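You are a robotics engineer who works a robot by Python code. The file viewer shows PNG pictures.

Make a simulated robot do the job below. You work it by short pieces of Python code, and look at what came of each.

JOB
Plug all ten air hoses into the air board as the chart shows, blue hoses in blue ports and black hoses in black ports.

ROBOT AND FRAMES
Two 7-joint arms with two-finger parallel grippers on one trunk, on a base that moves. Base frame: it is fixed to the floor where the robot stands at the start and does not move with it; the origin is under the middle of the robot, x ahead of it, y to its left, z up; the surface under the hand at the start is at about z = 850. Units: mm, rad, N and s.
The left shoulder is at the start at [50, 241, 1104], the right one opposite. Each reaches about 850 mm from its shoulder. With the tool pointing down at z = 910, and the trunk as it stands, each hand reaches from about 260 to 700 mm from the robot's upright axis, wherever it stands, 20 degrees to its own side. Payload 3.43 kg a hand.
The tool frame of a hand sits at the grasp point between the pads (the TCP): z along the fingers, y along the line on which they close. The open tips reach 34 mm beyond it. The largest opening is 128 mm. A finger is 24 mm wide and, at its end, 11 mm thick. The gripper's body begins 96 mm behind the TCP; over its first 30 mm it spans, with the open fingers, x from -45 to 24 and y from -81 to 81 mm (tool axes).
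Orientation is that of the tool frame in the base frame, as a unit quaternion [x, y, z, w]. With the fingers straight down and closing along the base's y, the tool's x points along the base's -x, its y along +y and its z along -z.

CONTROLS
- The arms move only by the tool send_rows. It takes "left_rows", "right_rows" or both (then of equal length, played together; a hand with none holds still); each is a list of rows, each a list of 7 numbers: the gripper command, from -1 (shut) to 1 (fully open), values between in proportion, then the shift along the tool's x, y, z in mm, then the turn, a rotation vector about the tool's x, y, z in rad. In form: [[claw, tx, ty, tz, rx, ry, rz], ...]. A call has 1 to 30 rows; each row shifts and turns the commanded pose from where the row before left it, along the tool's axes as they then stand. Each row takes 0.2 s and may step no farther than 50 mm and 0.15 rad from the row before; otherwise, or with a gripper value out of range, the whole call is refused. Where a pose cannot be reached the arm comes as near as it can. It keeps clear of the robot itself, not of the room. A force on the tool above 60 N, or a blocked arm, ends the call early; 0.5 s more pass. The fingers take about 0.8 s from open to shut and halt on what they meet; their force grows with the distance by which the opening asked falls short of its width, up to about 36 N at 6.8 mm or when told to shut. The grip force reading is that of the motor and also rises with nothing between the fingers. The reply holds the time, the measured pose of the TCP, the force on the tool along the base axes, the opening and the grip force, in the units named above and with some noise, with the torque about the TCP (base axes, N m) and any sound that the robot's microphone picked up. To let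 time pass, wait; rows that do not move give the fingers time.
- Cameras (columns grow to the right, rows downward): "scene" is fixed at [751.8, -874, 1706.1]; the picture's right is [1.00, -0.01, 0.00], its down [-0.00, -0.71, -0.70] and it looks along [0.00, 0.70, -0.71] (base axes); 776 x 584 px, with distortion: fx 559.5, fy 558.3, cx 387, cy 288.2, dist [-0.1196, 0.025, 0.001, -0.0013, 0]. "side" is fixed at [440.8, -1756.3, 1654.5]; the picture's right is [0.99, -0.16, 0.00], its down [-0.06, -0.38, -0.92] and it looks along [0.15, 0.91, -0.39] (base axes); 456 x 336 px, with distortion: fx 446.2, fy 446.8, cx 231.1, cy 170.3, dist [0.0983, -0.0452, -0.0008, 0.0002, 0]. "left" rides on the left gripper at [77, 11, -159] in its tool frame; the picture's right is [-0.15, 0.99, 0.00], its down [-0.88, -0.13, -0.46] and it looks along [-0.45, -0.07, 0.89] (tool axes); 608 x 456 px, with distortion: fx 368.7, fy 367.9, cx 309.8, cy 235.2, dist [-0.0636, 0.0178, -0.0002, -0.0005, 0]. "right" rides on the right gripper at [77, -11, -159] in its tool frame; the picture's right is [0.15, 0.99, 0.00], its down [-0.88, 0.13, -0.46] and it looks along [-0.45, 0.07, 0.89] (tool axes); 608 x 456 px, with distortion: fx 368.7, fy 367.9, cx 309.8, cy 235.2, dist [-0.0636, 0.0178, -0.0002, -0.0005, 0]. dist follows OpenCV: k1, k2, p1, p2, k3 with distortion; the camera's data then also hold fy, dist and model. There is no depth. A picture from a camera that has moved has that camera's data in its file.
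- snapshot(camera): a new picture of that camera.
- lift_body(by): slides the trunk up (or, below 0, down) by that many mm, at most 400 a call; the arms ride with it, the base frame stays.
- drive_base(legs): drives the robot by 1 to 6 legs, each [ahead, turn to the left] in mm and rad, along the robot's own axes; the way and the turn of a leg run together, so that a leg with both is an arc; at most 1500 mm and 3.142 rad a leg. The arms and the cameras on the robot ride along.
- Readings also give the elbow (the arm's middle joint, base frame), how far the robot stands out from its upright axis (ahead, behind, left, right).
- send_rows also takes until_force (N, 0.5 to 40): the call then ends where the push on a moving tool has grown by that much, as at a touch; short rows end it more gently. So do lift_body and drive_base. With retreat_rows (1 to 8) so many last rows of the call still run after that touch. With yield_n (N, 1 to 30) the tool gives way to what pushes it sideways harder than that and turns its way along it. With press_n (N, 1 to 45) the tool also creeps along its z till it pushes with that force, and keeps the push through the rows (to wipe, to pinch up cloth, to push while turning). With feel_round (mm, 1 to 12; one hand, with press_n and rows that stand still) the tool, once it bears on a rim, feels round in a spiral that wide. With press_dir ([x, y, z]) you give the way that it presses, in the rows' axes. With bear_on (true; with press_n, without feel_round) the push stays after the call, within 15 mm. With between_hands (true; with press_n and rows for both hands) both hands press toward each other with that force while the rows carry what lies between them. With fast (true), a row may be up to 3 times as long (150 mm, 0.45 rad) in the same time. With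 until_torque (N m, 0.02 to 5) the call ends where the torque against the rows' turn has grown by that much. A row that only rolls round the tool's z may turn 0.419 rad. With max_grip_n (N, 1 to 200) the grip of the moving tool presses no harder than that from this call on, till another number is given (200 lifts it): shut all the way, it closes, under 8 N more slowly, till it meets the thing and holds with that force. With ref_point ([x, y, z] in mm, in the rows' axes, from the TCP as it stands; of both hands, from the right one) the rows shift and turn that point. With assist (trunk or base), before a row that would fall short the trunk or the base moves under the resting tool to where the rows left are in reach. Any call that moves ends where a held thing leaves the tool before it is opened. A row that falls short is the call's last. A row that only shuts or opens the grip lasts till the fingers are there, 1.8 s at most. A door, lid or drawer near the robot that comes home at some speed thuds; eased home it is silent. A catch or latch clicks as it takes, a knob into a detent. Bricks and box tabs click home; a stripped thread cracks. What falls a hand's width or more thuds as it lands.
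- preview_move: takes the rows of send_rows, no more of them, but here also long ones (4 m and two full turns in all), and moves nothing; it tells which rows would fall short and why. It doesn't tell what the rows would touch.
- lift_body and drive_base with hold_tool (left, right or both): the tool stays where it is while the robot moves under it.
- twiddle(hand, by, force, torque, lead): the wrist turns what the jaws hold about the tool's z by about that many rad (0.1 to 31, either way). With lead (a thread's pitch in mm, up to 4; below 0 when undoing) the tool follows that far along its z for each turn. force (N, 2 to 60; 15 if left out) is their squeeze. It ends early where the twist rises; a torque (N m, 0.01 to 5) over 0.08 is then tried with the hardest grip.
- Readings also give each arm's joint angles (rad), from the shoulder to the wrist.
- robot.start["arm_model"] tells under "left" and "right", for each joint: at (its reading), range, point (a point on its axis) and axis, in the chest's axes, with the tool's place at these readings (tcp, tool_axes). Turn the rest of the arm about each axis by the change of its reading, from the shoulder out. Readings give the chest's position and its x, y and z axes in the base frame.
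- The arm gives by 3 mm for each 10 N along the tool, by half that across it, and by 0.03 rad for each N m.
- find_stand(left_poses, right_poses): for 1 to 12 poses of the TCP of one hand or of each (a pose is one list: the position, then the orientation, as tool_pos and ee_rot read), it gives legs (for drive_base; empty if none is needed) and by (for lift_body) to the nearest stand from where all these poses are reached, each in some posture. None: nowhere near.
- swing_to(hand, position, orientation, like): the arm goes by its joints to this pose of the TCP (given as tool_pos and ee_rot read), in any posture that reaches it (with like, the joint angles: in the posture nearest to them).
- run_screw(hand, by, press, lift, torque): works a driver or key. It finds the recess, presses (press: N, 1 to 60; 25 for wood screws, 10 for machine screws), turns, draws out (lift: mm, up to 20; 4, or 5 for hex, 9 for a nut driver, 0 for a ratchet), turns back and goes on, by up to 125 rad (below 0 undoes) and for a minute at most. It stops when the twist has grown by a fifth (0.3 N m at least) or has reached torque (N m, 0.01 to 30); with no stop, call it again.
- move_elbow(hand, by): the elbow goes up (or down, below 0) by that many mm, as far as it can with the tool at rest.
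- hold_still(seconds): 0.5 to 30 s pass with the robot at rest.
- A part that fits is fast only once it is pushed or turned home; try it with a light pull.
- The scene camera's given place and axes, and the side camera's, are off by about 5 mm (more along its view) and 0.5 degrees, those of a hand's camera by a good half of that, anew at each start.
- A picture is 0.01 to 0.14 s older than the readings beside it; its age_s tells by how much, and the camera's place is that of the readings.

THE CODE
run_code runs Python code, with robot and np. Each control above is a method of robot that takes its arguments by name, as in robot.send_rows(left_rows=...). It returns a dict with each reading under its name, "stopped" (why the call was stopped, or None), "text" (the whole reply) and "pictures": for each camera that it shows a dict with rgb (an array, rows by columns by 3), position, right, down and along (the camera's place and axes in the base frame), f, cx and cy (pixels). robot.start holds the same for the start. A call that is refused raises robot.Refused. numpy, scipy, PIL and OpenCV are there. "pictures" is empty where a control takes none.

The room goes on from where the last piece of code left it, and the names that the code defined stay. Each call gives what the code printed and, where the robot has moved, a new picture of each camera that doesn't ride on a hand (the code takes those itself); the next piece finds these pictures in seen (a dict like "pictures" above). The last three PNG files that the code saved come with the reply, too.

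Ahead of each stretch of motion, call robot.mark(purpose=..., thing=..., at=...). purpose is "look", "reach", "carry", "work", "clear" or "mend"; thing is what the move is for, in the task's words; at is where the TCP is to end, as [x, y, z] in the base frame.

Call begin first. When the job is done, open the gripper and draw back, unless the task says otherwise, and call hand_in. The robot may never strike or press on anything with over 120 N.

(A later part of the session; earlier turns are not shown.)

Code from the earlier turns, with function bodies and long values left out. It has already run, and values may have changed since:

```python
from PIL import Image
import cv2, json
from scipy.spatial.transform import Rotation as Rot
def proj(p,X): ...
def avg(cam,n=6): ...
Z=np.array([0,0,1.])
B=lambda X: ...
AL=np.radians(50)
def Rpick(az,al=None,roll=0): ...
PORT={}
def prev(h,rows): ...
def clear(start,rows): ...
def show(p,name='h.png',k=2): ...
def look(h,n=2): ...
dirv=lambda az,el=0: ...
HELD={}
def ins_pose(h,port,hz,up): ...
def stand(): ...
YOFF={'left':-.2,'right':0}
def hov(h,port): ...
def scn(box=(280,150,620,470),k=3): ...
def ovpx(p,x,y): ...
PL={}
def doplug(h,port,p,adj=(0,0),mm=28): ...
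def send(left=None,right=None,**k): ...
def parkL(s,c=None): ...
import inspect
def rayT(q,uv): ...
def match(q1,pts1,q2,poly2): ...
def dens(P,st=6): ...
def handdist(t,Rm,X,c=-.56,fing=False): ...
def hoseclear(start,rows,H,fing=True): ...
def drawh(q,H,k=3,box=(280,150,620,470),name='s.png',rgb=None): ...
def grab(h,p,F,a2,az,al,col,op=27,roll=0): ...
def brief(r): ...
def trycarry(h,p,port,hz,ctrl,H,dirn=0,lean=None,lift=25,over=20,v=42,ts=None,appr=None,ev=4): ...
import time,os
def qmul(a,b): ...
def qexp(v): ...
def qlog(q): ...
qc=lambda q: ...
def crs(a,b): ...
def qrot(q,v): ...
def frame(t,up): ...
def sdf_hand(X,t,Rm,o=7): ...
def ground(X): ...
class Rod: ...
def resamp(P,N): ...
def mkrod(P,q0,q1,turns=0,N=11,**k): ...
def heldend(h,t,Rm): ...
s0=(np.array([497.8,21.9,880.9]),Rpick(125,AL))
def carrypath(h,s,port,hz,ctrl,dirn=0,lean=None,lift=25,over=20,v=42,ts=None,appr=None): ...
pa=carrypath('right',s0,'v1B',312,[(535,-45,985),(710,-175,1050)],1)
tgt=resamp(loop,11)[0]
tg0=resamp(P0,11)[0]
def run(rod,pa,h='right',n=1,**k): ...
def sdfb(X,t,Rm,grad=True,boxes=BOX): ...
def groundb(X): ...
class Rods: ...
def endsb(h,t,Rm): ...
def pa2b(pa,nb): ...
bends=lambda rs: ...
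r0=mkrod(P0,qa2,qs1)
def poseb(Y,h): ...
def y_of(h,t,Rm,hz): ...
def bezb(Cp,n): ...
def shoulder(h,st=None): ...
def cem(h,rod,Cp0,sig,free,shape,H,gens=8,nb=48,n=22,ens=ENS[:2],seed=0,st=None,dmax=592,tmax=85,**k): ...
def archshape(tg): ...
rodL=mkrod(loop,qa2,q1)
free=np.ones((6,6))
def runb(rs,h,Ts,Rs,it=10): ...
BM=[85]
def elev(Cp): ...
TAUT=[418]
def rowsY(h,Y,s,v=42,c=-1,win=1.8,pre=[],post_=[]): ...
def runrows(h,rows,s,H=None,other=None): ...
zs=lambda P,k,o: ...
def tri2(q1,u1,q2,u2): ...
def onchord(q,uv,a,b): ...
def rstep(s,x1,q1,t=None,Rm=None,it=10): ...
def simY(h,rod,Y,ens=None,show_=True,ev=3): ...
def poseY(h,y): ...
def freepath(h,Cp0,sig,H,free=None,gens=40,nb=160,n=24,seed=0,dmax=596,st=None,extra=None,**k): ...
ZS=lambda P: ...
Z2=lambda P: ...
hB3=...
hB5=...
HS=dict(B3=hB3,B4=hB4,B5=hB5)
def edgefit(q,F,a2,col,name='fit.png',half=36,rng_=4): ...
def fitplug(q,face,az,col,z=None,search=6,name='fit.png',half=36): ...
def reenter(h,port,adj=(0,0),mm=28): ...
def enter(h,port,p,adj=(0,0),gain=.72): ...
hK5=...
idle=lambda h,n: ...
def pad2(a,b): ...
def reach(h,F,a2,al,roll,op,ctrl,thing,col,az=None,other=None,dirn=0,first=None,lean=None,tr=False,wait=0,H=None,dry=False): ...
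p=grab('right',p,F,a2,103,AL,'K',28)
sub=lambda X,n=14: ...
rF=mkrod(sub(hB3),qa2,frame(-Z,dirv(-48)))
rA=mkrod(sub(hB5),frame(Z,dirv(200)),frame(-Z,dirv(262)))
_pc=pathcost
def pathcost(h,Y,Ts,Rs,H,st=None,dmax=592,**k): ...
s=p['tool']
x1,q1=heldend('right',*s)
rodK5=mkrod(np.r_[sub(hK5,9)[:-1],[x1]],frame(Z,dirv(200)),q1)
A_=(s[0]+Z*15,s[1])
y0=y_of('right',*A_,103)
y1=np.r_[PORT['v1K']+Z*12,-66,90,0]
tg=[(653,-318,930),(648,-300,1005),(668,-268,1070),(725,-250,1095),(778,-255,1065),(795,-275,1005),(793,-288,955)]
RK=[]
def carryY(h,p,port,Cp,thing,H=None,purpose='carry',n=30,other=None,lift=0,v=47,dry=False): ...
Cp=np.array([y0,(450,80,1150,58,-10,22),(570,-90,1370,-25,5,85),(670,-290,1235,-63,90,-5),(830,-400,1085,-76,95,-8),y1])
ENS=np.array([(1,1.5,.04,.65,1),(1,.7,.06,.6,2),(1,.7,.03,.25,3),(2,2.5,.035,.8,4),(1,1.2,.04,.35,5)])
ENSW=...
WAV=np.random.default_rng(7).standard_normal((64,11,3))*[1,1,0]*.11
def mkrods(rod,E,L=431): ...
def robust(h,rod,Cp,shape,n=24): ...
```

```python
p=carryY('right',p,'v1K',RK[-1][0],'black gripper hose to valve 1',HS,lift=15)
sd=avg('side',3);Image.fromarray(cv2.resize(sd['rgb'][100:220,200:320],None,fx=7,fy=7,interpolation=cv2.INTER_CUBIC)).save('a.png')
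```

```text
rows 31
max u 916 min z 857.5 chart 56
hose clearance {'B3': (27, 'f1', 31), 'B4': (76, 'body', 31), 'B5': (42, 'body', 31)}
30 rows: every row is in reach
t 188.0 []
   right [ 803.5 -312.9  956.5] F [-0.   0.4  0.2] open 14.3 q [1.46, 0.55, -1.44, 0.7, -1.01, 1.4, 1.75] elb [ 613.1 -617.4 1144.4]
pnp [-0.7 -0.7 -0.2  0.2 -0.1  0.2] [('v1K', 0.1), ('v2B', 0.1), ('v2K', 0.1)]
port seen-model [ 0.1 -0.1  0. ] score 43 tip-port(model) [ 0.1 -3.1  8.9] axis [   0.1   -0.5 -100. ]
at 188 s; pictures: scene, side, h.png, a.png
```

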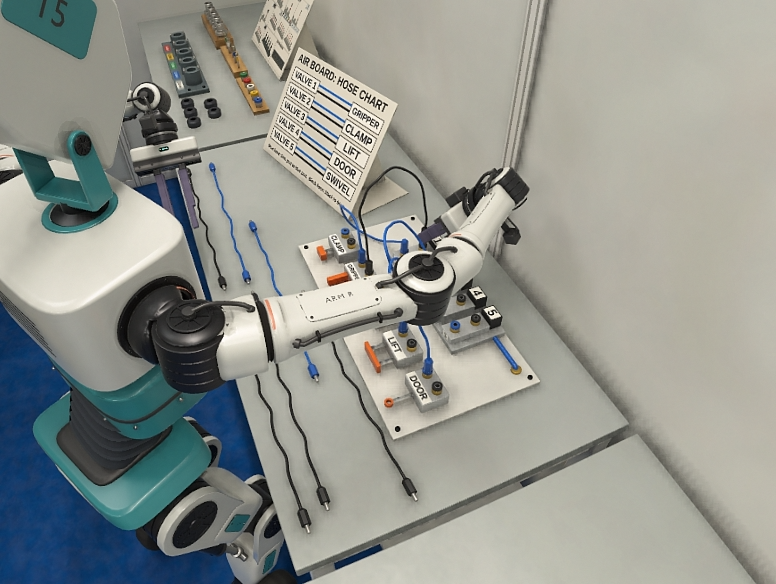

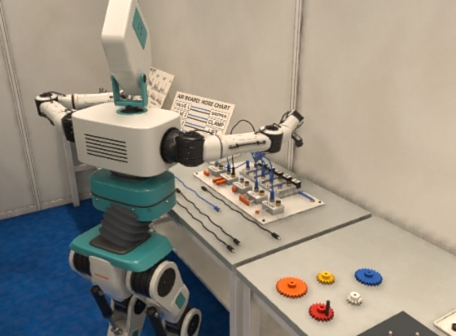

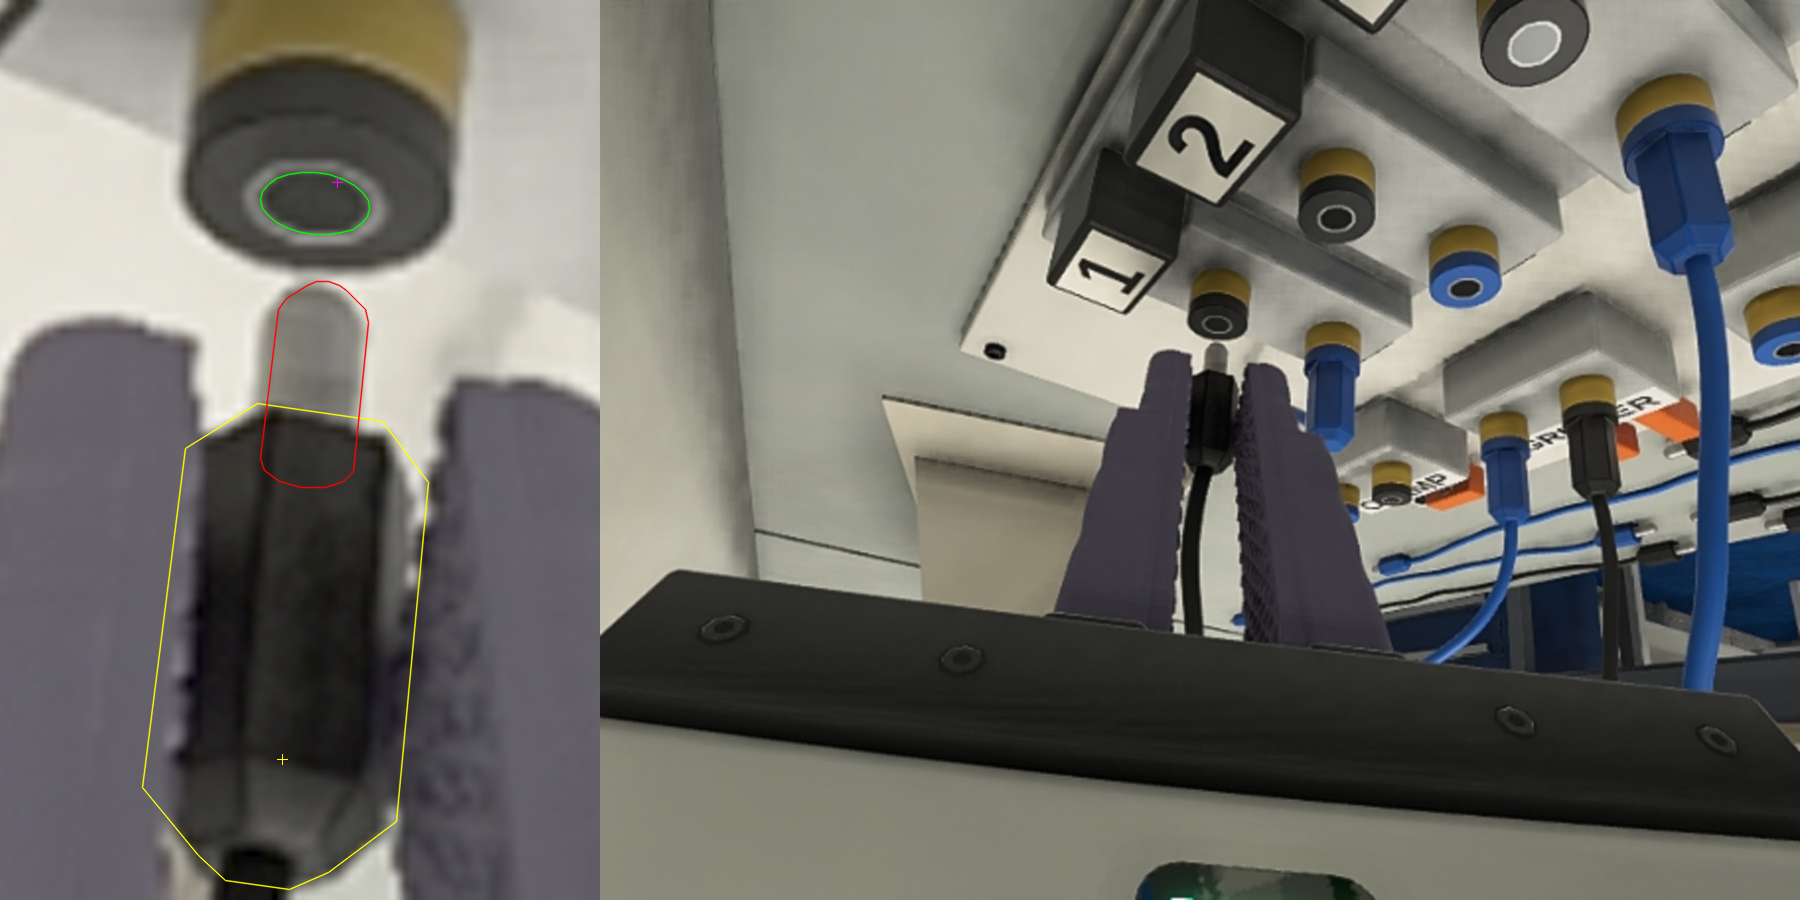

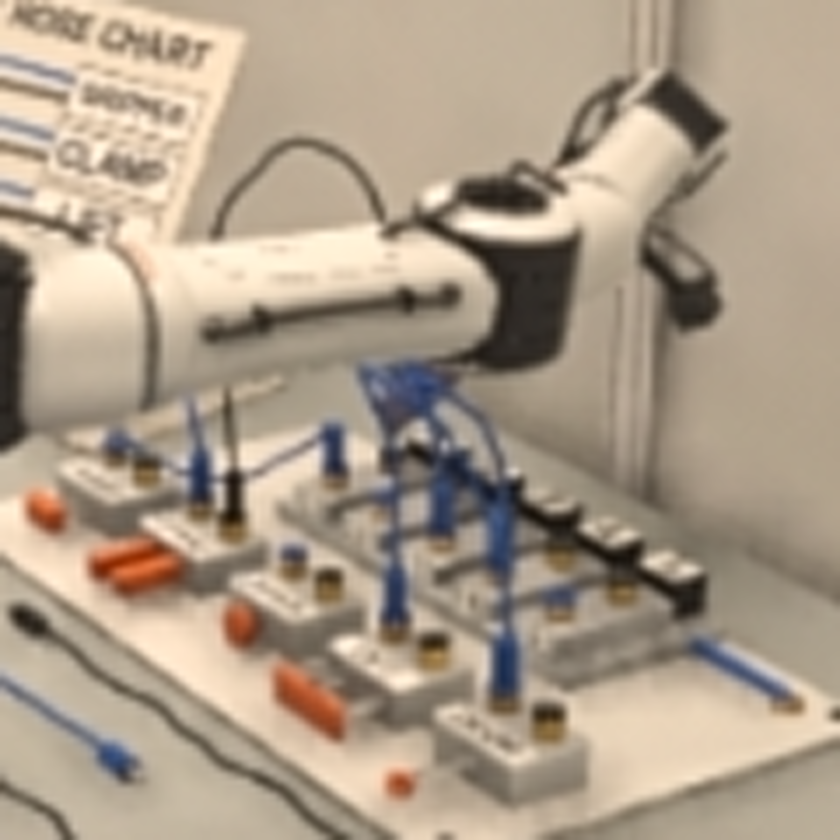

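```python
YOFF['right']=-0.1
ok=doplug('right','v1K',p,adj=(-.4,0));p=look('right');show(p);print(ok);qs=scn((290,130,520,340),5)
```

```text
t 189.9 []
   right [ 804.1 -310.2  940.2] F [ 0.5 -1.1  3.1] open 14.3 q [1.43, 0.54, -1.43, 0.68, -1.01, 1.38, 1.72] elb [ 613.  -613.6 1139.3]
tip-port [ 1.1 -0.2 -6.7]
t 191.6 ['heard: snap']
   right [ 803.1 -310.3  933.5] F [ 0.1 -3.4 17.5] open 14.3 q [1.41, 0.54, -1.43, 0.67, -1.0, 1.37, 1.7] elb [ 611.5 -612.3 1132.3]
tip-port [  0.5  -0.9 -13.4] heard snap
pnp [-0.8 -0.3  0.  -0.  -0.1  0. ] [('v2B', 0.1), ('v2K', 0.1)]
face-port [-0.1 -0.9 -0.5]
t 192.3 []
   right [ 803.3 -309.3  933.7] F [ 2.3  0.3 -5.5] open 14.3 q [1.42, 0.54, -1.44, 0.69, -1.02, 1.37, 1.73] elb [ 613.1 -613.  1133.4]
pull -5.5 tip-port [  0.9  -0.6 -13.8]
t 193.9 []
   right [ 802.6 -309.1  933.8] F [ 0.1  0.5 -0.1] open 28.2 q [1.43, 0.53, -1.44, 0.68, -1.02, 1.37, 1.72] elb [ 612.3 -610.6 1136.9]
True
at 194 s; pictures: scene, side, h.png, s.png
```

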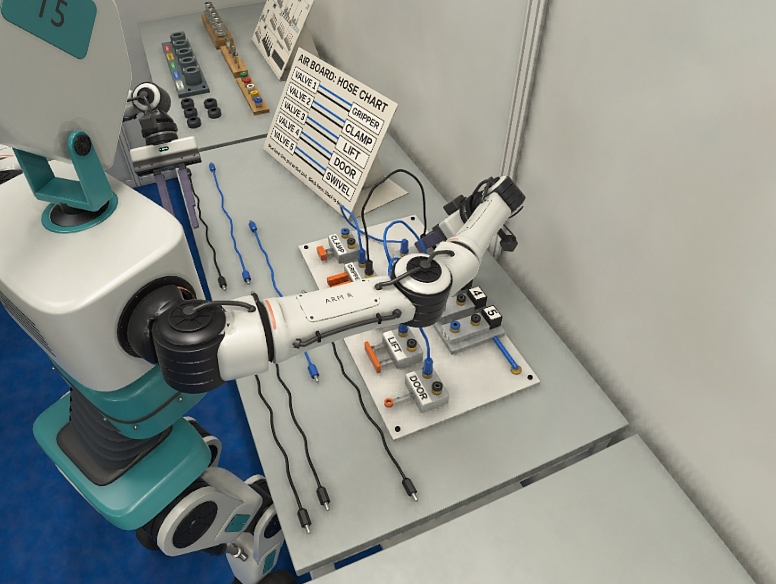

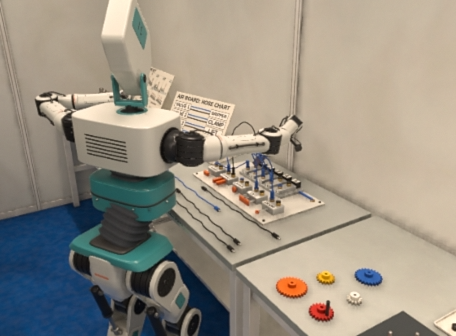

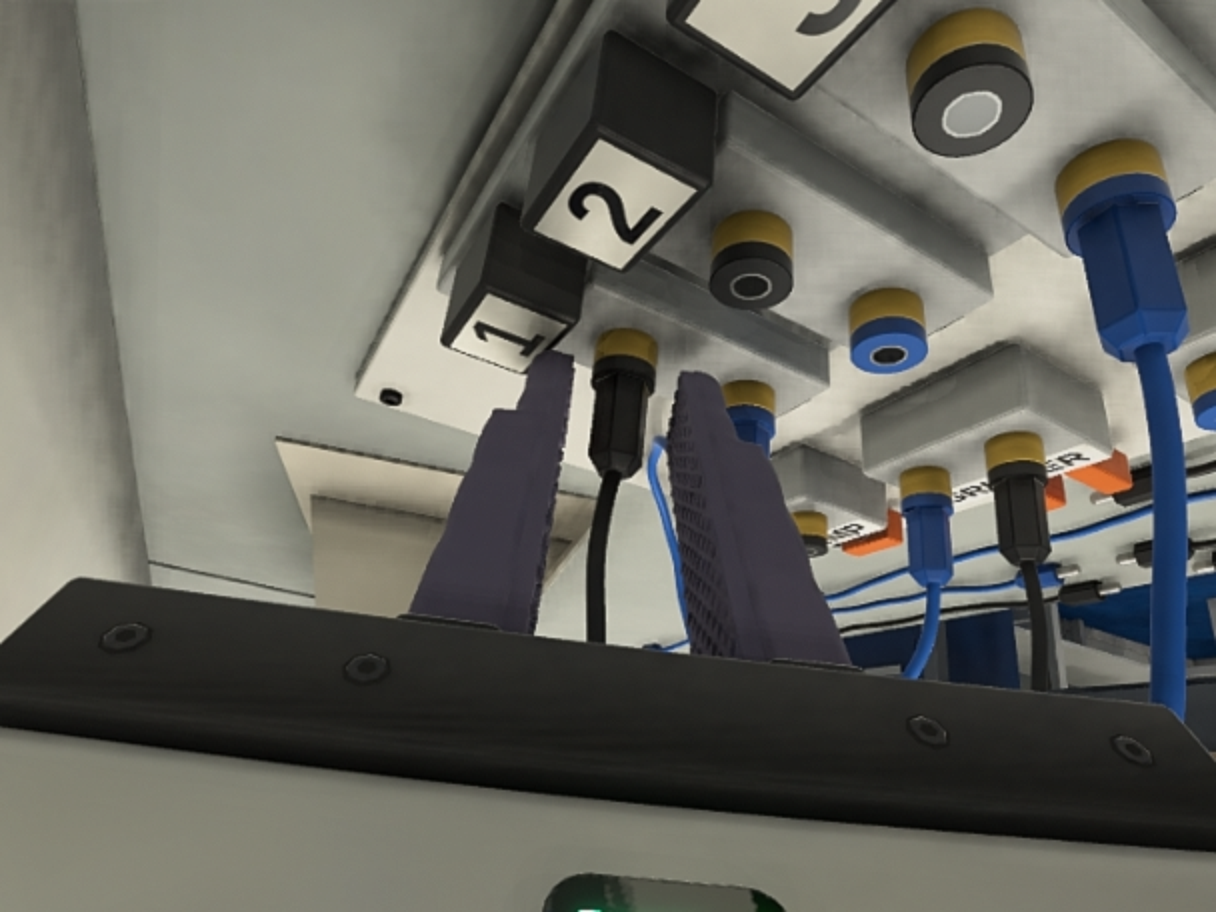

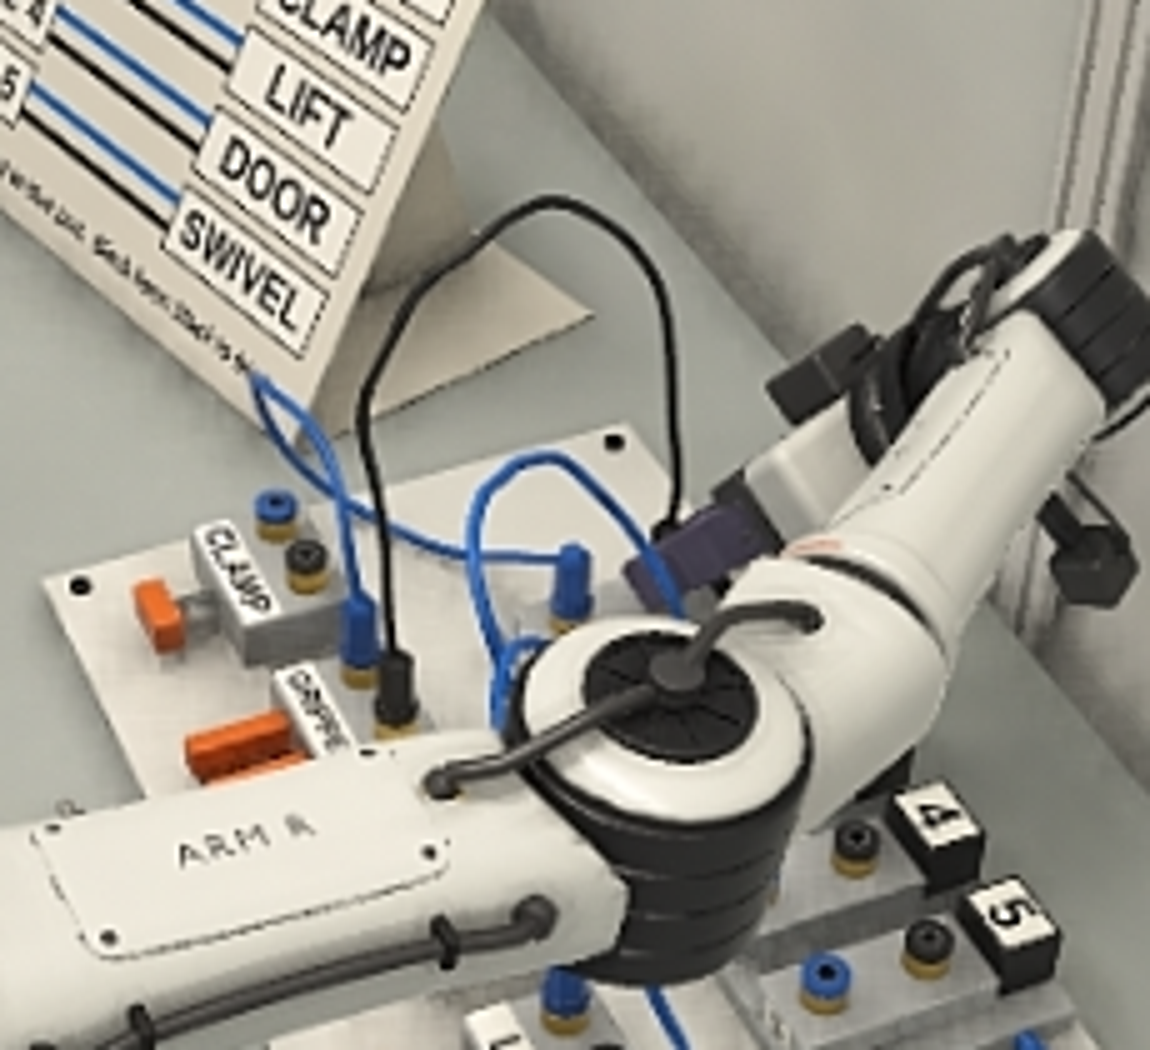

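```python
class Free:
    """root = held plug tail, N hose links and the loose plug as a last link"""
    def __init__(s,X,q0,E,L=431):
        nb=len(E);s.nb=nb;N=s.N=12;s.fr=E[:,1];s.g=E[:,2]*(E[:,1]+.4);s.kt=E[:,0];s.ft=E[:,3];s.mp=E[:,5];s.mu=E[:,6];q=[];c=q0
        for t in np.diff(X,axis=0):
            a=qrot(c,Z);t=t/np.linalg.norm(t);ax=np.cross(a,t);c=qmul(qexp(ax/(np.linalg.norm(ax)+1e-12)*np.arctan2(np.linalg.norm(ax),a@t)),c);q.append(c)
        s.q=np.repeat(np.array(q)[None],nb,0);s.q[:,:11]=qmul(s.q[:,:11],qexp(WAV[E[:,4].astype(int)]*[1,0,0]));s.l=np.r_[np.full(11,L/11),28.];s.x0=np.tile(X[0],(nb,1));s.q0=np.tile(q0,(nb,1))
        s.W=(np.tril(np.ones((N,N)),-1)[:,None,:]+np.eye(N)[:,None,:]*np.array([.5,1.])[None,:,None]).reshape(-1,N);s.D=np.eye(N)-np.eye(N,N,-1)
        s.w=np.repeat((s.g/(L/11))[:,None],2*N,1)*.5;s.w[:,-3:]*=(s.mp/1.5)[:,None];s.off=np.r_[np.zeros(2*N-3),4,4,4]
    def seg(s):return qrot(s.q,Z)*s.l[None,:,None]
    def pts(s):return s.x0[:,None]+np.concatenate([np.zeros((s.nb,1,3)),np.cumsum(s.seg(),1)],1)
    def joints(s):
        Q=np.concatenate([s.q0[:,None],s.q],1);return qlog(qmul(qc(Q[:,:-1]),Q[:,1:])),Q
    def step(s,x0,q0,t=None,Rm=None,it=12):
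        th0=s.joints()[0];Xp=s.x0[:,None]+s.W@s.seg();s.x0=x0;s.q0=q0;N=s.N;nb=s.nb;jw=np.ones((nb,N,1));jw[:,-1,0]=s.ft;K=np.stack([s.kt*0+1,s.kt*0+1,s.kt],1)[:,None]*jw;fr=s.fr[:,None,None]*jw;sc=(1+s.fr)[:,None]
        gz=groundb(Xp)+s.off;gz=np.where(gz-Xp[...,2]>14,852.5+s.off,gz);on=np.clip((gz+4-Xp[...,2])/3,0,1);fn=s.mu[:,None]*s.w*on;kg=s.w/1.0
        for i in range(it):
            th,Q=s.joints();d=th-th0;n=np.sqrt((d*d).sum(-1,keepdims=True)+max(.004,.1*.5**i)**2);m=th*K+fr*d/n;c=(1+s.kt[:,None])/2*jw[...,0]+(fr/n)[...,0]
            a=np.sqrt((th*th).sum(-1,keepdims=True))+1e-6;tm=crs(th,m);M=qrot(Q[:,:-1],m+.5*tm+(1-a/2/np.tan(a/2))/a**2*crs(th,tm));G=M.copy();G[:,:-1]-=M[:,1:]
            dv=s.seg();X=s.x0[:,None]+s.W@dv;pen=gz-X[...,2];dx=(X-Xp)*[1,1,0];nx=np.sqrt((dx*dx).sum(-1)+max(.15,3*.5**i)**2)
            Fx=(fn/nx)[...,None]*dx;Fx[...,2]+=s.w-kg*np.maximum(pen,0)*2;Kp=np.zeros((nb,2*N,3,3));Kp[...,0,0]=Kp[...,1,1]=fn/nx;Kp[...,2,2]=np.where(pen>0,kg*2,s.w/(2-pen))
            if t is not None:
                sd_,gn=sdfb(X,t,Rm);ph=np.maximum(3-sd_,0);kc=.003*sc*(ph>0);Fx-=(kc*ph)[...,None]*gn;Kp+=kc[...,None,None]*gn[...,:,None]*gn[...,None,:]
            G=G+crs(dv,s.W.T@Fx);J=(crs(dv[:,None],np.eye(3)[None,:,None])[:,None]*s.W[None,:,None,:,None]).reshape(nb,2*N,3,3*N)
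            H=np.einsum('bij,kl->bikjl',(s.D.T*c[:,None,:])@s.D+np.eye(N)*(.3*sc[...,None]),np.eye(3)).reshape(nb,3*N,3*N)+J.reshape(nb,-1,3*N).transpose(0,2,1)@(Kp@J).reshape(nb,-1,3*N)
            w=-np.linalg.solve(H,G.reshape(nb,-1,1));w*=np.minimum(1,.3/(np.abs(w).max(1,keepdims=True)+1e-9));s.q=qmul(qexp(w.reshape(nb,N,3)),s.q)
        s.q/=np.linalg.norm(s.q,axis=-1,keepdims=True)
def rootb(h,t,Rm):
    F,pt,al=HELD[h];Mf=Rot.from_quat(frame(-pt,np.array([pt[2],0,-pt[0]]))).as_matrix();return t+Rm@(F-28*pt),Rot.from_matrix(Rm@Mf).as_quat()
def runf(h,Ff,azf,Ts,Rs,E,it=12,X=None):
    x0,q0=rootb(h,Ts[0,0],Rs[0,0]);tl=np.array([Ff[0],Ff[1],856.5])-28*dirv(azf)
    if X is None:X=np.r_[np.linspace(x0,tl,12),[tl+28*dirv(azf)]];X[1:-2,2]=853
    fs=Free(X,q0,E);out=[];fs.bh=[]
    for k in range(Ts.shape[1]):fs.step(*rootb(h,Ts[:,k],Rs[:,k]),Ts[:,k],Rs[:,k],it);out.append(fs.pts());fs.bh.append(bends(fs))
    fs.bh=np.stack(fs.bh,1);return np.stack(out,1),fs
azof=lambda X:np.degrees(np.arctan2(X[...,-1,1]-X[...,-2,1],X[...,-1,0]-X[...,-2,0]))
def sub2(pa):
    o=[pa[0]]
    for a,b in zip(pa[:-1],pa[1:]):o+=[((a[0]+b[0])/2,Rot.from_matrix(np.array([a[1],b[1]])).mean().as_matrix(),0),b]
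    return o
sK=(np.array([522.,-124.6,880.8]),Rpick(269.8,AL));paK=[sK+(0,)]+carrypath('left',sK,'gripK',200,[(525,-215,925),(565,-295,945)],lift=18,appr=np.array([-22,5,14.]))+[ins_pose('left','gripK',200,-13)+(0,)]
EF=np.array([(1,fr,gr,ft,k,mp,mu) for k,(fr,gr,ft) in enumerate([(1.5,.04,.65),(.7,.06,.6),(.7,.03,.3)]) for mp in (3,8) for mu in (.5,1.)])
t0=time.time();o,fs=runf('left',(520,328),90,*pa2b(sub2(paK),len(EF)),EF);print(time.time()-t0)
for i in range(len(EF)):print(EF[i].tolist(),np.round(o[i,-1,-1]),'az %.0f'%azof(o[i,-1]),np.round(o[i,-1,2:11:2]).astype(int).tolist())
```

```text
0.5049533843994141
[1.0, 1.5, 0.04, 0.65, 0.0, 3.0, 0.5] [662. 120. 854.] az 98 [[671, -246, 940], [678, -172, 916], [676, -99, 887], [677, -23, 870], [669, 54, 856]]
[1.0, 1.5, 0.04, 0.65, 0.0, 3.0, 1.0] [609. 118. 854.] az 106 [[664, -244, 939], [663, -170, 915], [652, -98, 886], [643, -22, 869], [625, 53, 856]]
[1.0, 1.5, 0.04, 0.65, 0.0, 8.0, 0.5] [595. 116. 855.] az 108 [[662, -244, 937], [659, -169, 912], [645, -98, 883], [634, -23, 866], [613, 52, 854]]
[1.0, 1.5, 0.04, 0.65, 0.0, 8.0, 1.0] [574. 114. 855.] az 110 [[658, -243, 936], [650, -169, 911], [634, -98, 882], [619, -23, 866], [595, 51, 854]]
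[1.0, 0.7, 0.06, 0.6, 1.0, 3.0, 0.5] [598. 110. 857.] az 109 [[666, -245, 937], [666, -174, 905], [660, -102, 875], [644, -27, 857], [618, 46, 850]]
[1.0, 0.7, 0.06, 0.6, 1.0, 3.0, 1.0] [576. 108. 857.] az 111 [[661, -244, 935], [657, -172, 904], [647, -100, 875], [628, -27, 857], [599, 46, 850]]
[1.0, 0.7, 0.06, 0.6, 1.0, 8.0, 0.5] [572. 109. 857.] az 112 [[660, -244, 934], [654, -172, 903], [643, -100, 875], [624, -26, 857], [595, 46, 850]]
[1.0, 0.7, 0.06, 0.6, 1.0, 8.0, 1.0] [562. 111. 857.] az 111 [[654, -243, 931], [646, -171, 902], [633, -98, 875], [613, -25, 857], [585, 48, 850]]
[1.0, 0.7, 0.03, 0.3, 2.0, 3.0, 0.5] [700. 109. 853.] az 91 [[673, -253, 961], [685, -178, 942], [694, -105, 916], [700, -31, 890], [699, 43, 865]]
[1.0, 0.7, 0.03, 0.3, 2.0, 3.0, 1.0] [632. 110. 853.] az 101 [[665, -251, 960], [667, -175, 941], [664, -101, 915], [658, -27, 890], [643, 45, 864]]
[1.0, 0.7, 0.03, 0.3, 2.0, 8.0, 0.5] [605. 109. 855.] az 106 [[662, -249, 958], [660, -174, 938], [653, -101, 911], [641, -28, 886], [621, 44, 862]]
[1.0, 0.7, 0.03, 0.3, 2.0, 8.0, 1.0] [575. 106. 854.] az 110 [[657, -248, 956], [650, -173, 935], [638, -100, 910], [621, -28, 886], [597, 43, 862]]
at 194 s; pictures: none, as the robot has not moved
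```

```python
import textwrap
RF=[2.2]
src=inspect.getsource(rstep).replace("jw[:,-1,0]=s.ft;","jw[:,-1,0]=s.ft;jw[:,0,0]=RF[0];");RSRC=src;exec(src);Rods.step=rstep
FSRC=textwrap.dedent(inspect.getsource(Free.step)).replace("jw[:,-1,0]=s.ft;","jw[:,-1,0]=s.ft;jw[:,0,0]=RF[0];").replace("def step","def fstep");exec(FSRC);Free.step=fstep
EF=np.array([(1,fr,gr,.4,0,mp,mu) for fr in (.05,.15,.3,.7,1.5) for gr in (.02,.04,.07) for mp,mu in ((8,1),)])
for rf in (1.6,2.5):
    RF[0]=rf;o,fs=runf('left',(520,328),90,*pa2b(sub2(paK),len(EF)),EF)
    for i in range(len(EF)):print(rf,EF[i,1:3].tolist(),np.round(o[i,-1,-1]),'az %.0f'%azof(o[i,-1]),np.round(o[i,-1,2:9:2]).astype(int).tolist(),fs.bh[i,-1,:5].astype(int).tolist())
PR=np.array([(1,fr,gr,ft) for fr in (.05,.15,.3,.7,1.5) for gr in (.02,.035,.05,.07,.1) for ft in (.03,.2,.4,.7)])
RF[0]=2
rs=mkrods(r0,PR);o=runb(rs,'right',*pa2b([s0+(0,)]+pa+pa[-1:]*6,len(PR)),it=14);e=np.linalg.norm(o[:,-1]-tgt,axis=-1).mean(1);b1=bends(rs)
rs=mkrods(r0,PR);o=runb(rs,'right',*pa2b([s0+(0,)]*6,len(PR)),it=14);e0=np.linalg.norm(o[:,-1]-tg0,axis=-1).mean(1)
rs=mkrods(rodL,PR);o=runb(rs,'right',*pa2b(pa[-1:]*12,len(PR)),it=14);e3=np.linalg.norm(o[:,-1]-tgt,axis=-1).mean(1)
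ee=[]
for r_ in (rF,rA):
    rs=mkrods(r_,PR)
    for k in range(14):rs.step(np.tile(r_.x1,(len(PR),1)),rs.q1,None,None,12)
    ee.append(np.linalg.norm(rs.pts()-r_.pts(),axis=-1).mean(1))
for i in np.argsort(e+e0+e3+ee[0]+ee[1])[:16]:print(PR[i].tolist(),'carry %.0f pick %.0f loop %.0f flop %.0f arch %.0f'%(e[i],e0[i],e3[i],ee[0][i],ee[1][i]),b1[i].astype(int).tolist())
```

```text
1.6 [0.05, 0.02] [600.  53. 855.] az 104 [[650, -277, 994], [644, -201, 1006], [635, -128, 981], [625, -62, 940]] [18, 28, 24, 18, 13]
1.6 [0.05, 0.04] [568.  71. 855.] az 109 [[647, -269, 986], [636, -193, 982], [623, -123, 948], [607, -57, 909]] [24, 34, 25, 17, 10]
1.6 [0.05, 0.07] [556.  88. 856.] az 107 [[643, -259, 972], [629, -186, 950], [614, -118, 913], [596, -49, 881]] [34, 41, 24, 12, 4]
1.6 [0.15, 0.02] [620.  67. 855.] az 104 [[658, -273, 991], [660, -196, 995], [656, -123, 967], [647, -56, 928]] [21, 30, 25, 18, 12]
1.6 [0.15, 0.04] [572.  78. 854.] az 112 [[655, -265, 981], [649, -188, 968], [637, -119, 933], [619, -52, 899]] [26, 39, 25, 15, 8]
1.6 [0.15, 0.07] [558.  90. 856.] az 110 [[650, -256, 967], [640, -183, 941], [625, -116, 904], [605, -45, 876]] [37, 43, 23, 11, 3]
1.6 [0.3, 0.02] [636.  73. 854.] az 103 [[663, -272, 988], [670, -195, 988], [668, -122, 959], [661, -53, 923]] [22, 34, 25, 17, 10]
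1.6 [0.3, 0.04] [577.  85. 855.] az 113 [[660, -261, 975], [656, -185, 957], [643, -117, 921], [626, -47, 891]] [31, 42, 25, 12, 6]
1.6 [0.3, 0.07] [559.  92. 857.] az 112 [[655, -252, 958], [647, -180, 927], [632, -114, 889], [611, -43, 864]] [44, 45, 20, 6, 4]
1.6 [0.7, 0.02] [655.  80. 854.] az 100 [[667, -271, 984], [675, -194, 977], [673, -122, 946], [672, -51, 915]] [22, 40, 26, 14, 9]
1.6 [0.7, 0.04] [586.  91. 854.] az 111 [[663, -258, 968], [660, -184, 945], [646, -115, 910], [631, -43, 884]] [34, 47, 23, 6, 6]
1.6 [0.7, 0.07] [561.  97. 858.] az 113 [[658, -249, 946], [650, -178, 913], [632, -111, 877], [613, -38, 857]] [53, 48, 15, 1, 5]
1.6 [1.5, 0.02] [665.  84. 854.] az 98 [[669, -271, 981], [677, -194, 968], [675, -122, 937], [676, -49, 909]] [20, 49, 26, 8, 8]
1.6 [1.5, 0.04] [591.  96. 854.] az 110 [[663, -257, 962], [659, -183, 937], [645, -114, 904], [632, -40, 881]] [35, 54, 19, 2, 6]
1.6 [1.5, 0.07] [562. 101. 858.] az 113 [[658, -247, 939], [649, -177, 906], [631, -109, 872], [612, -35, 856]] [60, 46, 11, 0, 5]
2.5 [0.05, 0.02] [607.  41. 855.] az 103 [[652, -284, 998], [647, -209, 1014], [639, -135, 989], [630, -70, 946]] [12, 28, 26, 20, 15]
2.5 [0.05, 0.04] [574.  57. 855.] az 110 [[649, -278, 993], [640, -201, 994], [628, -131, 961], [613, -67, 919]] [15, 35, 28, 19, 13]
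2.5 [0.05, 0.07] [559.  75. 856.] az 108 [[645, -268, 981], [632, -194, 962], [617, -127, 923], [599, -60, 887]] [22, 45, 27, 16, 7]
2.5 [0.15, 0.02] [630.  52. 855.] az 103 [[659, -282, 996], [663, -206, 1005], [661, -133, 977], [654, -67, 935]] [12, 32, 27, 20, 13]
2.5 [0.15, 0.04] [580.  67. 854.] az 112 [[657, -273, 988], [654, -196, 980], [643, -127, 944], [626, -61, 906]] [18, 40, 29, 18, 10]
2.5 [0.15, 0.07] [561.  77. 856.] az 111 [[653, -265, 977], [644, -191, 952], [630, -125, 912], [610, -57, 880]] [24, 50, 27, 14, 5]
2.5 [0.3, 0.02] [648.  56. 855.] az 102 [[663, -283, 995], [673, -206, 999], [674, -134, 969], [669, -66, 930]] [11, 36, 29, 20, 12]
2.5 [0.3, 0.04] [587.  70. 854.] az 112 [[661, -272, 985], [660, -196, 970], [650, -128, 934], [633, -59, 899]] [17, 45, 30, 16, 8]
2.5 [0.3, 0.07] [563.  78. 857.] az 113 [[658, -261, 969], [651, -190, 938], [637, -125, 895], [617, -56, 866]] [28, 55, 25, 9, 5]
2.5 [0.7, 0.02] [664.  64. 854.] az 99 [[667, -283, 992], [678, -206, 987], [678, -135, 955], [678, -65, 921]] [10, 45, 31, 17, 10]
2.5 [0.7, 0.04] [599.  73. 854.] az 110 [[664, -274, 982], [665, -198, 961], [653, -130, 924], [641, -59, 894]] [14, 56, 30, 12, 7]
2.5 [0.7, 0.07] [566.  80. 858.] az 113 [[660, -261, 963], [653, -191, 928], [637, -127, 887], [619, -55, 862]] [28, 64, 23, 3, 5]
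2.5 [1.5, 0.02] [670.  72. 854.] az 97 [[668, -280, 986], [678, -204, 975], [677, -132, 943], [680, -61, 913]] [9, 54, 30, 11, 9]
2.5 [1.5, 0.04] [602.  76. 854.] az 109 [[665, -274, 976], [663, -200, 951], [651, -131, 916], [640, -59, 889]] [11, 69, 28, 5, 7]
2.5 [1.5, 0.07] [568.  78. 857.] az 113 [[661, -264, 959], [653, -195, 923], [636, -130, 884], [619, -57, 861]] [24, 76, 18, 0, 5]
[1.0, 1.5, 0.02, 0.4] carry 33 pick 11 loop 4 flop 3 arch 1 [4, 68, 50, 17, 4, 19, 60, 72, 35, 7, 4, 125]
[1.0, 1.5, 0.02, 0.7] carry 39 pick 11 loop 4 flop 4 arch 1 [9, 63, 46, 15, 6, 30, 71, 60, 24, 4, 9, 113]
[1.0, 1.5, 0.035, 0.7] carry 44 pick 11 loop 3 flop 2 arch 1 [3, 92, 63, 20, 7, 28, 73, 68, 35, 6, 19, 122]
[1.0, 0.7, 0.035, 0.4] carry 36 pick 11 loop 4 flop 12 arch 1 [14, 51, 38, 15, 7, 28, 58, 59, 37, 9, 6, 123]
[1.0, 0.7, 0.05, 0.7] carry 33 pick 11 loop 4 flop 14 arch 1 [14, 61, 46, 19, 11, 33, 67, 60, 42, 15, 35, 105]
[1.0, 0.3, 0.07, 0.4] carry 19 pick 13 loop 7 flop 23 arch 3 [22, 39, 30, 18, 16, 30, 50, 57, 47, 31, 26, 113]
[1.0, 0.7, 0.02, 0.2] carry 42 pick 10 loop 7 flop 14 arch 2 [14, 41, 31, 12, 8, 24, 47, 57, 41, 12, 2, 116]
[1.0, 0.7, 0.035, 0.7] carry 39 pick 11 loop 5 flop 26 arch 1 [15, 43, 32, 13, 12, 35, 62, 56, 28, 4, 25, 94]
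[1.0, 0.3, 0.07, 0.7] carry 19 pick 13 loop 11 flop 41 arch 2 [21, 41, 28, 19, 21, 38, 58, 54, 46, 31, 40, 91]
[1.0, 0.7, 0.02, 0.4] carry 45 pick 10 loop 5 flop 27 arch 2 [12, 35, 27, 11, 12, 31, 52, 52, 32, 7, 4, 96]
[1.0, 0.3, 0.05, 0.2] carry 44 pick 10 loop 14 flop 23 arch 5 [22, 44, 29, 14, 12, 28, 48, 53, 39, 15, 3, 133]
[1.0, 0.7, 0.02, 0.03] carry 65 pick 11 loop 14 flop 6 arch 2 [20, 47, 31, 11, 10, 19, 38, 56, 60, 35, 3, 108]
[1.0, 0.3, 0.05, 0.4] carry 47 pick 10 loop 10 flop 43 arch 4 [18, 33, 23, 13, 17, 34, 50, 50, 32, 7, 14, 94]
[1.0, 1.5, 0.05, 0.7] carry 98 pick 12 loop 4 flop 1 arch 2 [3, 80, 55, 17, 10, 32, 74, 88, 46, 4, 46, 164]
[1.0, 1.5, 0.02, 0.2] carry 98 pick 11 loop 4 flop 2 arch 1 [4, 64, 43, 16, 10, 17, 60, 88, 56, 16, 1, 95]
[1.0, 0.7, 0.02, 0.7] carry 55 pick 10 loop 7 flop 43 arch 2 [14, 31, 21, 8, 17, 41, 56, 47, 23, 3, 22, 69]
at 194 s; pictures: none, as the robot has not moved
```

```python
RSRC2=RSRC.replace("fr=s.fr[:,None,None]*jw;","fr=s.fr[:,None,None]*jw;fr[:,-1,0]=s.ff;").replace("c=(1+s.kt[:,None])/2+","c=(1+s.kt[:,None])/2*np.maximum(jw[...,0],.5)+");exec(RSRC2);Rods.step=rstep
FSRC2=FSRC.replace("fr=s.fr[:,None,None]*jw;","fr=s.fr[:,None,None]*jw;fr[:,-1,0]=s.ff;");exec(FSRC2);Free.step=fstep
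# columns: kt, friction, weight, tail spring, wave, plug mass, mu, tail friction
def mkrods(rod,E,L=431):
    rs=Rods(rod,len(E),E[:,2],E[:,1],E[:,0],L);rs.ft=E[:,3];rs.ff=E[:,7];rs.q=qmul(rs.q,qexp(WAV[E[:,4].astype(int)]));return rs
_fi=Free.__init__
def finit(s,X,q0,E,L=431):
    E2=E.copy();E2[:,2]=E[:,2]/(E[:,1]+.4);_fi(s,X,q0,E2,L);s.ff=E[:,7]
Free.__init__=finit;WAV[0]=0
PR=np.array([(kt,fr,g,fk,0,8,1,ff) for kt in (1,) for fr in (.02,.1,.2,.35) for g in (.022,.03,.04,.05) for fk in (0.01,.1,.3) for ff in (.05,.15,.3,.5)]);nb=len(PR)
rs=mkrods(r0,PR);o=runb(rs,'right',*pa2b([s0+(0,)]+pa+pa[-1:]*6,nb),it=12);e=np.linalg.norm(o[:,-1]-tgt,axis=-1).mean(1);b1=bends(rs)
rs=mkrods(rodL,PR);o=runb(rs,'right',*pa2b(pa[-1:]*12,nb),it=10);e3=np.linalg.norm(o[:,-1]-tgt,axis=-1).mean(1)
ee=[]
for r_ in (rF,rA):
    rs=mkrods(r_,PR)
    for k in range(16):rs.step(np.tile(r_.x1,(nb,1)),rs.q1,None,None,10)
    ee.append(np.linalg.norm(rs.pts()-r_.pts(),axis=-1).mean(1))
rs=mkrods(rodK5,PR);Y=bezb(RK[-1][0][None],24)[0];Y=np.r_[Y,Y[-1:],Y[-1:],Y[-1:],Y[-1:]];Y[-3:,2]-=25;o=runb(rs,'right',*poseb(np.repeat(Y[None],nb,0),'right'),10)
obs=resamp(np.c_[zs([(395,655),(385,520),(363,410),(410,300),(480,238),(550,200),(620,228),(665,300),(672,420),(675,525)],5,(290,130)),np.zeros(10)],11)[0][:,:2]
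uv=proj(qs,B(o[:,-1].reshape(-1,3))).reshape(nb,-1,2);e6=np.linalg.norm(uv-obs,axis=-1).mean(1)*1.7
for i in np.argsort(e+e3+ee[0]+ee[1]+e6)[:18]:print(PR[i,[1,2,3,7]].tolist(),'carry %.0f loop %.0f flop %.0f arch %.0f K5 %.0f'%(e[i],e3[i],ee[0][i],ee[1][i],e6[i]),b1[i].astype(int).tolist())
```

```text
[0.35, 0.05, 0.3, 0.3] carry 25 loop 6 flop 6 arch 3 K5 11 [19, 41, 31, 16, 13, 30, 51, 55, 42, 27, 23, 126]
[0.35, 0.05, 0.3, 0.5] carry 29 loop 6 flop 3 arch 2 K5 13 [20, 40, 27, 14, 15, 32, 52, 52, 36, 28, 26, 128]
[0.35, 0.03, 0.1, 0.5] carry 45 loop 6 flop 3 arch 3 K5 6 [21, 42, 27, 14, 16, 29, 45, 50, 37, 17, 2, 131]
[0.35, 0.04, 0.1, 0.5] carry 39 loop 7 flop 2 arch 3 K5 15 [21, 42, 28, 13, 13, 28, 47, 52, 38, 25, 20, 149]
[0.35, 0.04, 0.3, 0.5] carry 43 loop 6 flop 7 arch 2 K5 8 [22, 42, 27, 15, 17, 32, 51, 52, 33, 10, 13, 118]
[0.35, 0.03, 0.01, 0.5] carry 44 loop 8 flop 2 arch 3 K5 9 [21, 43, 28, 14, 14, 27, 43, 51, 40, 22, 16, 150]
[0.35, 0.04, 0.3, 0.3] carry 39 loop 6 flop 14 arch 3 K5 7 [20, 42, 28, 14, 14, 31, 50, 52, 38, 17, 14, 124]
[0.35, 0.03, 0.1, 0.3] carry 44 loop 9 flop 5 arch 4 K5 9 [21, 44, 28, 14, 13, 27, 45, 52, 40, 20, 3, 140]
[0.2, 0.05, 0.3, 0.3] carry 38 loop 11 flop 10 arch 5 K5 14 [20, 37, 26, 17, 20, 33, 48, 49, 34, 23, 24, 124]
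[0.35, 0.04, 0.3, 0.15] carry 39 loop 7 flop 22 arch 3 K5 8 [20, 43, 29, 14, 13, 30, 50, 54, 39, 15, 11, 127]
[0.2, 0.04, 0.1, 0.5] carry 45 loop 12 flop 2 arch 4 K5 15 [23, 39, 26, 16, 19, 32, 45, 47, 33, 18, 15, 136]
[0.2, 0.05, 0.3, 0.5] carry 45 loop 11 flop 4 arch 4 K5 16 [22, 39, 25, 17, 22, 37, 50, 47, 31, 16, 22, 118]
[0.35, 0.022, 0.1, 0.5] carry 46 loop 7 flop 6 arch 4 K5 18 [18, 36, 22, 12, 18, 31, 44, 48, 35, 14, 4, 109]
[0.35, 0.03, 0.3, 0.5] carry 49 loop 6 flop 16 arch 3 K5 9 [19, 37, 22, 12, 19, 34, 49, 48, 30, 7, 11, 96]
[0.2, 0.05, 0.3, 0.15] carry 32 loop 17 flop 16 arch 7 K5 13 [19, 35, 26, 18, 19, 32, 48, 51, 39, 25, 24, 121]
[0.35, 0.04, 0.3, 0.05] carry 38 loop 9 flop 28 arch 4 K5 8 [20, 43, 30, 15, 12, 29, 50, 55, 39, 14, 9, 127]
[0.2, 0.03, 0.1, 0.3] carry 47 loop 18 flop 9 arch 7 K5 7 [23, 40, 26, 16, 18, 29, 43, 47, 37, 19, 5, 134]
[0.2, 0.03, 0.01, 0.5] carry 47 loop 16 flop 3 arch 6 K5 16 [23, 40, 26, 16, 18, 30, 43, 47, 36, 18, 5, 133]
at 194 s; pictures: none, as the robot has not moved
```

```python
BASE=[(1,.35,.045,.3,0,8,1,.35),(1,.2,.04,.2,0,6,.8,.3),(1,.35,.032,.1,0,9,1,.45),(1,.5,.05,.4,0,6,1,.35),(1,.15,.038,.15,0,8,.8,.25)]
ENS=np.array(BASE);ENS[:,4]=np.arange(1,6);ENSW=np.array(BASE*4);ENSW[:,4]=np.arange(10,30)
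o,fs=runf('left',(520,328),90,*pa2b(sub2(paK),5),ENS);print(np.round(o[:,-1,-1]),np.round(azof(o[:,-1])))
def pickcost(X,st=None,h='right'):
    """how hard the loose plug is to pick"""
    st=st or stand();az=azof(X);az=np.where(az<-90,az+360,az);best=np.full(len(X),1e9);rl=lambda x:np.maximum(x,0)
    for da in (-9,-4,0):
        a=np.radians(az+da);dv=np.c_[X[:,-1,0]-211*np.cos(a),X[:,-1,1]-211*np.sin(a),np.full(len(X),1032)]-shoulder(h,st);d=np.linalg.norm(dv,axis=1);lat=dv@dirv(np.degrees(st[2])+90)
        x=np.degrees(np.arcsin(lat/d)-np.arccos(np.minimum(d/615,1)));best=np.minimum(best,rl(d-588)+rl(x-13.5)*4+abs(da)*.3)
    return best+rl(np.abs(az-105)-20)*.7+rl(350-X[:,-1,0])*2+rl(X[:,-2,2]-861)*2
def cemf(h,Ff,azf,Cp0,sig,free,score,H,gens=8,nb=24,n=26,ens=None,seed=0,st=None,dmax=592,tmax=80,**k):
    ens=ENS[:3] if ens is None else ens;rng=np.random.default_rng(seed);mu=np.array(Cp0,float);sg=np.array(sig,float)*free;best=(1e9,mu,None);t0=time.time();ne=len(ens)
    for g_ in range(gens):
        Cp=mu+sg*rng.standard_normal((nb*5,)+mu.shape);Cp[0]=mu;Cp[1]=best[1];Y=bezb(Cp,n);Ts,Rs=poseb(Y,h);c=pathcost(h,Y,Ts,Rs,H,st,dmax,zt=918,**k)
        pc=sum(v for kk,v in c.items() if kk!='rows');pc[:2]=-1;keep=np.argsort(pc)[:nb];Cp,Y=Cp[keep],Y[keep];c={kk:v[keep] for kk,v in c.items()}
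        Ts,Rs=poseb(np.concatenate([Y,Y[:,-1:]-[0,0,24,0,0,0]],1),h);o,fs=runf(h,Ff,azf,np.repeat(Ts,ne,0),np.repeat(Rs,ne,0),np.tile(ens,(nb,1)),it=8)
        tt,RR=np.repeat(Ts[:,-1],ne,0),np.repeat(Rs[:,-1],ne,0);c['free']=score(o).reshape(nb,ne).mean(1);c['near']=np.maximum(15-sdfb(o[:,-1,2:],tt,RR,False).min(1),0).reshape(nb,ne).mean(1)
        c['bmax']=np.maximum(fs.bh[:,:,:11].max((1,2))-65,0).reshape(nb,ne).mean(1)*.5;tot=sum(c.values());od=np.argsort(tot);i=od[0]
        if tot[i]<best[0]:best=(tot[i],Cp[i].copy(),o[i*ne:(i+1)*ne],{kk:round(float(v[i]),1) for kk,v in c.items() if v[i]>.05})
        el=Cp[od[:max(4,nb//5)]];mu=el.mean(0);sg=.65*sg+.35*el.std(0)*1.1*free
        if time.time()-t0>tmax:break
    print('gens',g_+1,'cost %.0f'%best[0],best[3]);print(np.round(best[1]).astype(int).tolist());showf(h,Ff,azf,best[1]);return best[1],best[2]
def showf(h,Ff,azf,Cp,n=30,st=None):
    Y=bezb(np.array(Cp,float)[None],n)[0];Y=np.r_[Y,Y[-1:]-[0,0,24,0,0,0]];o,fs=runf(h,Ff,azf,*poseb(np.repeat(Y[None],10,0),h),ENSW[:10]);X=o[:,-1]
    print('loose plug',[(int(x[-1,0]),int(x[-1,1]),int(a)) for x,a in zip(X,azof(X))],'pick',np.round(pickcost(X,st)).astype(int).tolist());print('hose',np.round(np.median(X,0)[1:12]).astype(int).tolist());return o
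hK5=dens([(653,-318,930),(650,-300,1005),(645,-275,1040),(680,-250,1095),(719,-250,1107),(756,-252,1092),(785,-262,1060),(795,-280,1000),(793,-288,930)]);drawh(qs,[hK5,hB3,hB5],5,(290,130,520,340));HS['K5']=hK5
def ypick(F,az,up=15):return np.r_[np.array(F)+13*dirv(az)+Z*up,az,0,0]
yA=ypick(PL['B1r'][0],268);y1=np.r_[PORT['clampB']+Z*12,205,90,0];f5=np.ones((5,6));f5[0]=f5[-1]=0
RA=cemf('left',(420,290),90,[yA,(420,-470,940,260,20,0),(540,-450,970,230,70,0),(590,-200,940,205,90,0),y1],[35,50,25,15,20,15],f5,lambda o:pickcost(o[:,-1]),{k:HS[k] for k in ('B4','B5','K5')},gens=25,tmax=60)
```

```text
[[575.  81. 856.]
 [564.  74. 855.]
 [586.  82. 854.]
 [572.  81. 855.]
 [555.  78. 856.]] [114. 116. 108. 111. 108.]
gens 25 cost 22 {'rows': 17.8, 'free': 4.6}
[[418, -206, 872, 268, 0, 0], [554, -508, 1073, 241, 53, 61], [534, -479, 1039, 314, 18, 54], [505, -182, 940, 363, 75, 26], [653, -176, 914, 205, 90, 0]]
loose plug [(414, 46, 98), (404, 79, 111), (406, 111, 119), (425, 122, 116), (444, 39, 84), (434, 45, 91), (420, 86, 102), (421, 92, 108), (419, 109, 112), (418, 38, 94)] pick [0, 1, 39, 52, 0, 0, 2, 10, 28, 0]
hose [[651, -164, 968], [626, -139, 988], [593, -119, 982], [562, -107, 961], [535, -100, 934], [511, -92, 905], [486, -77, 878], [464, -51, 860], [447, -17, 851], [439, 19, 850], [428, 56, 855]]
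at 194 s; pictures: s.png
```

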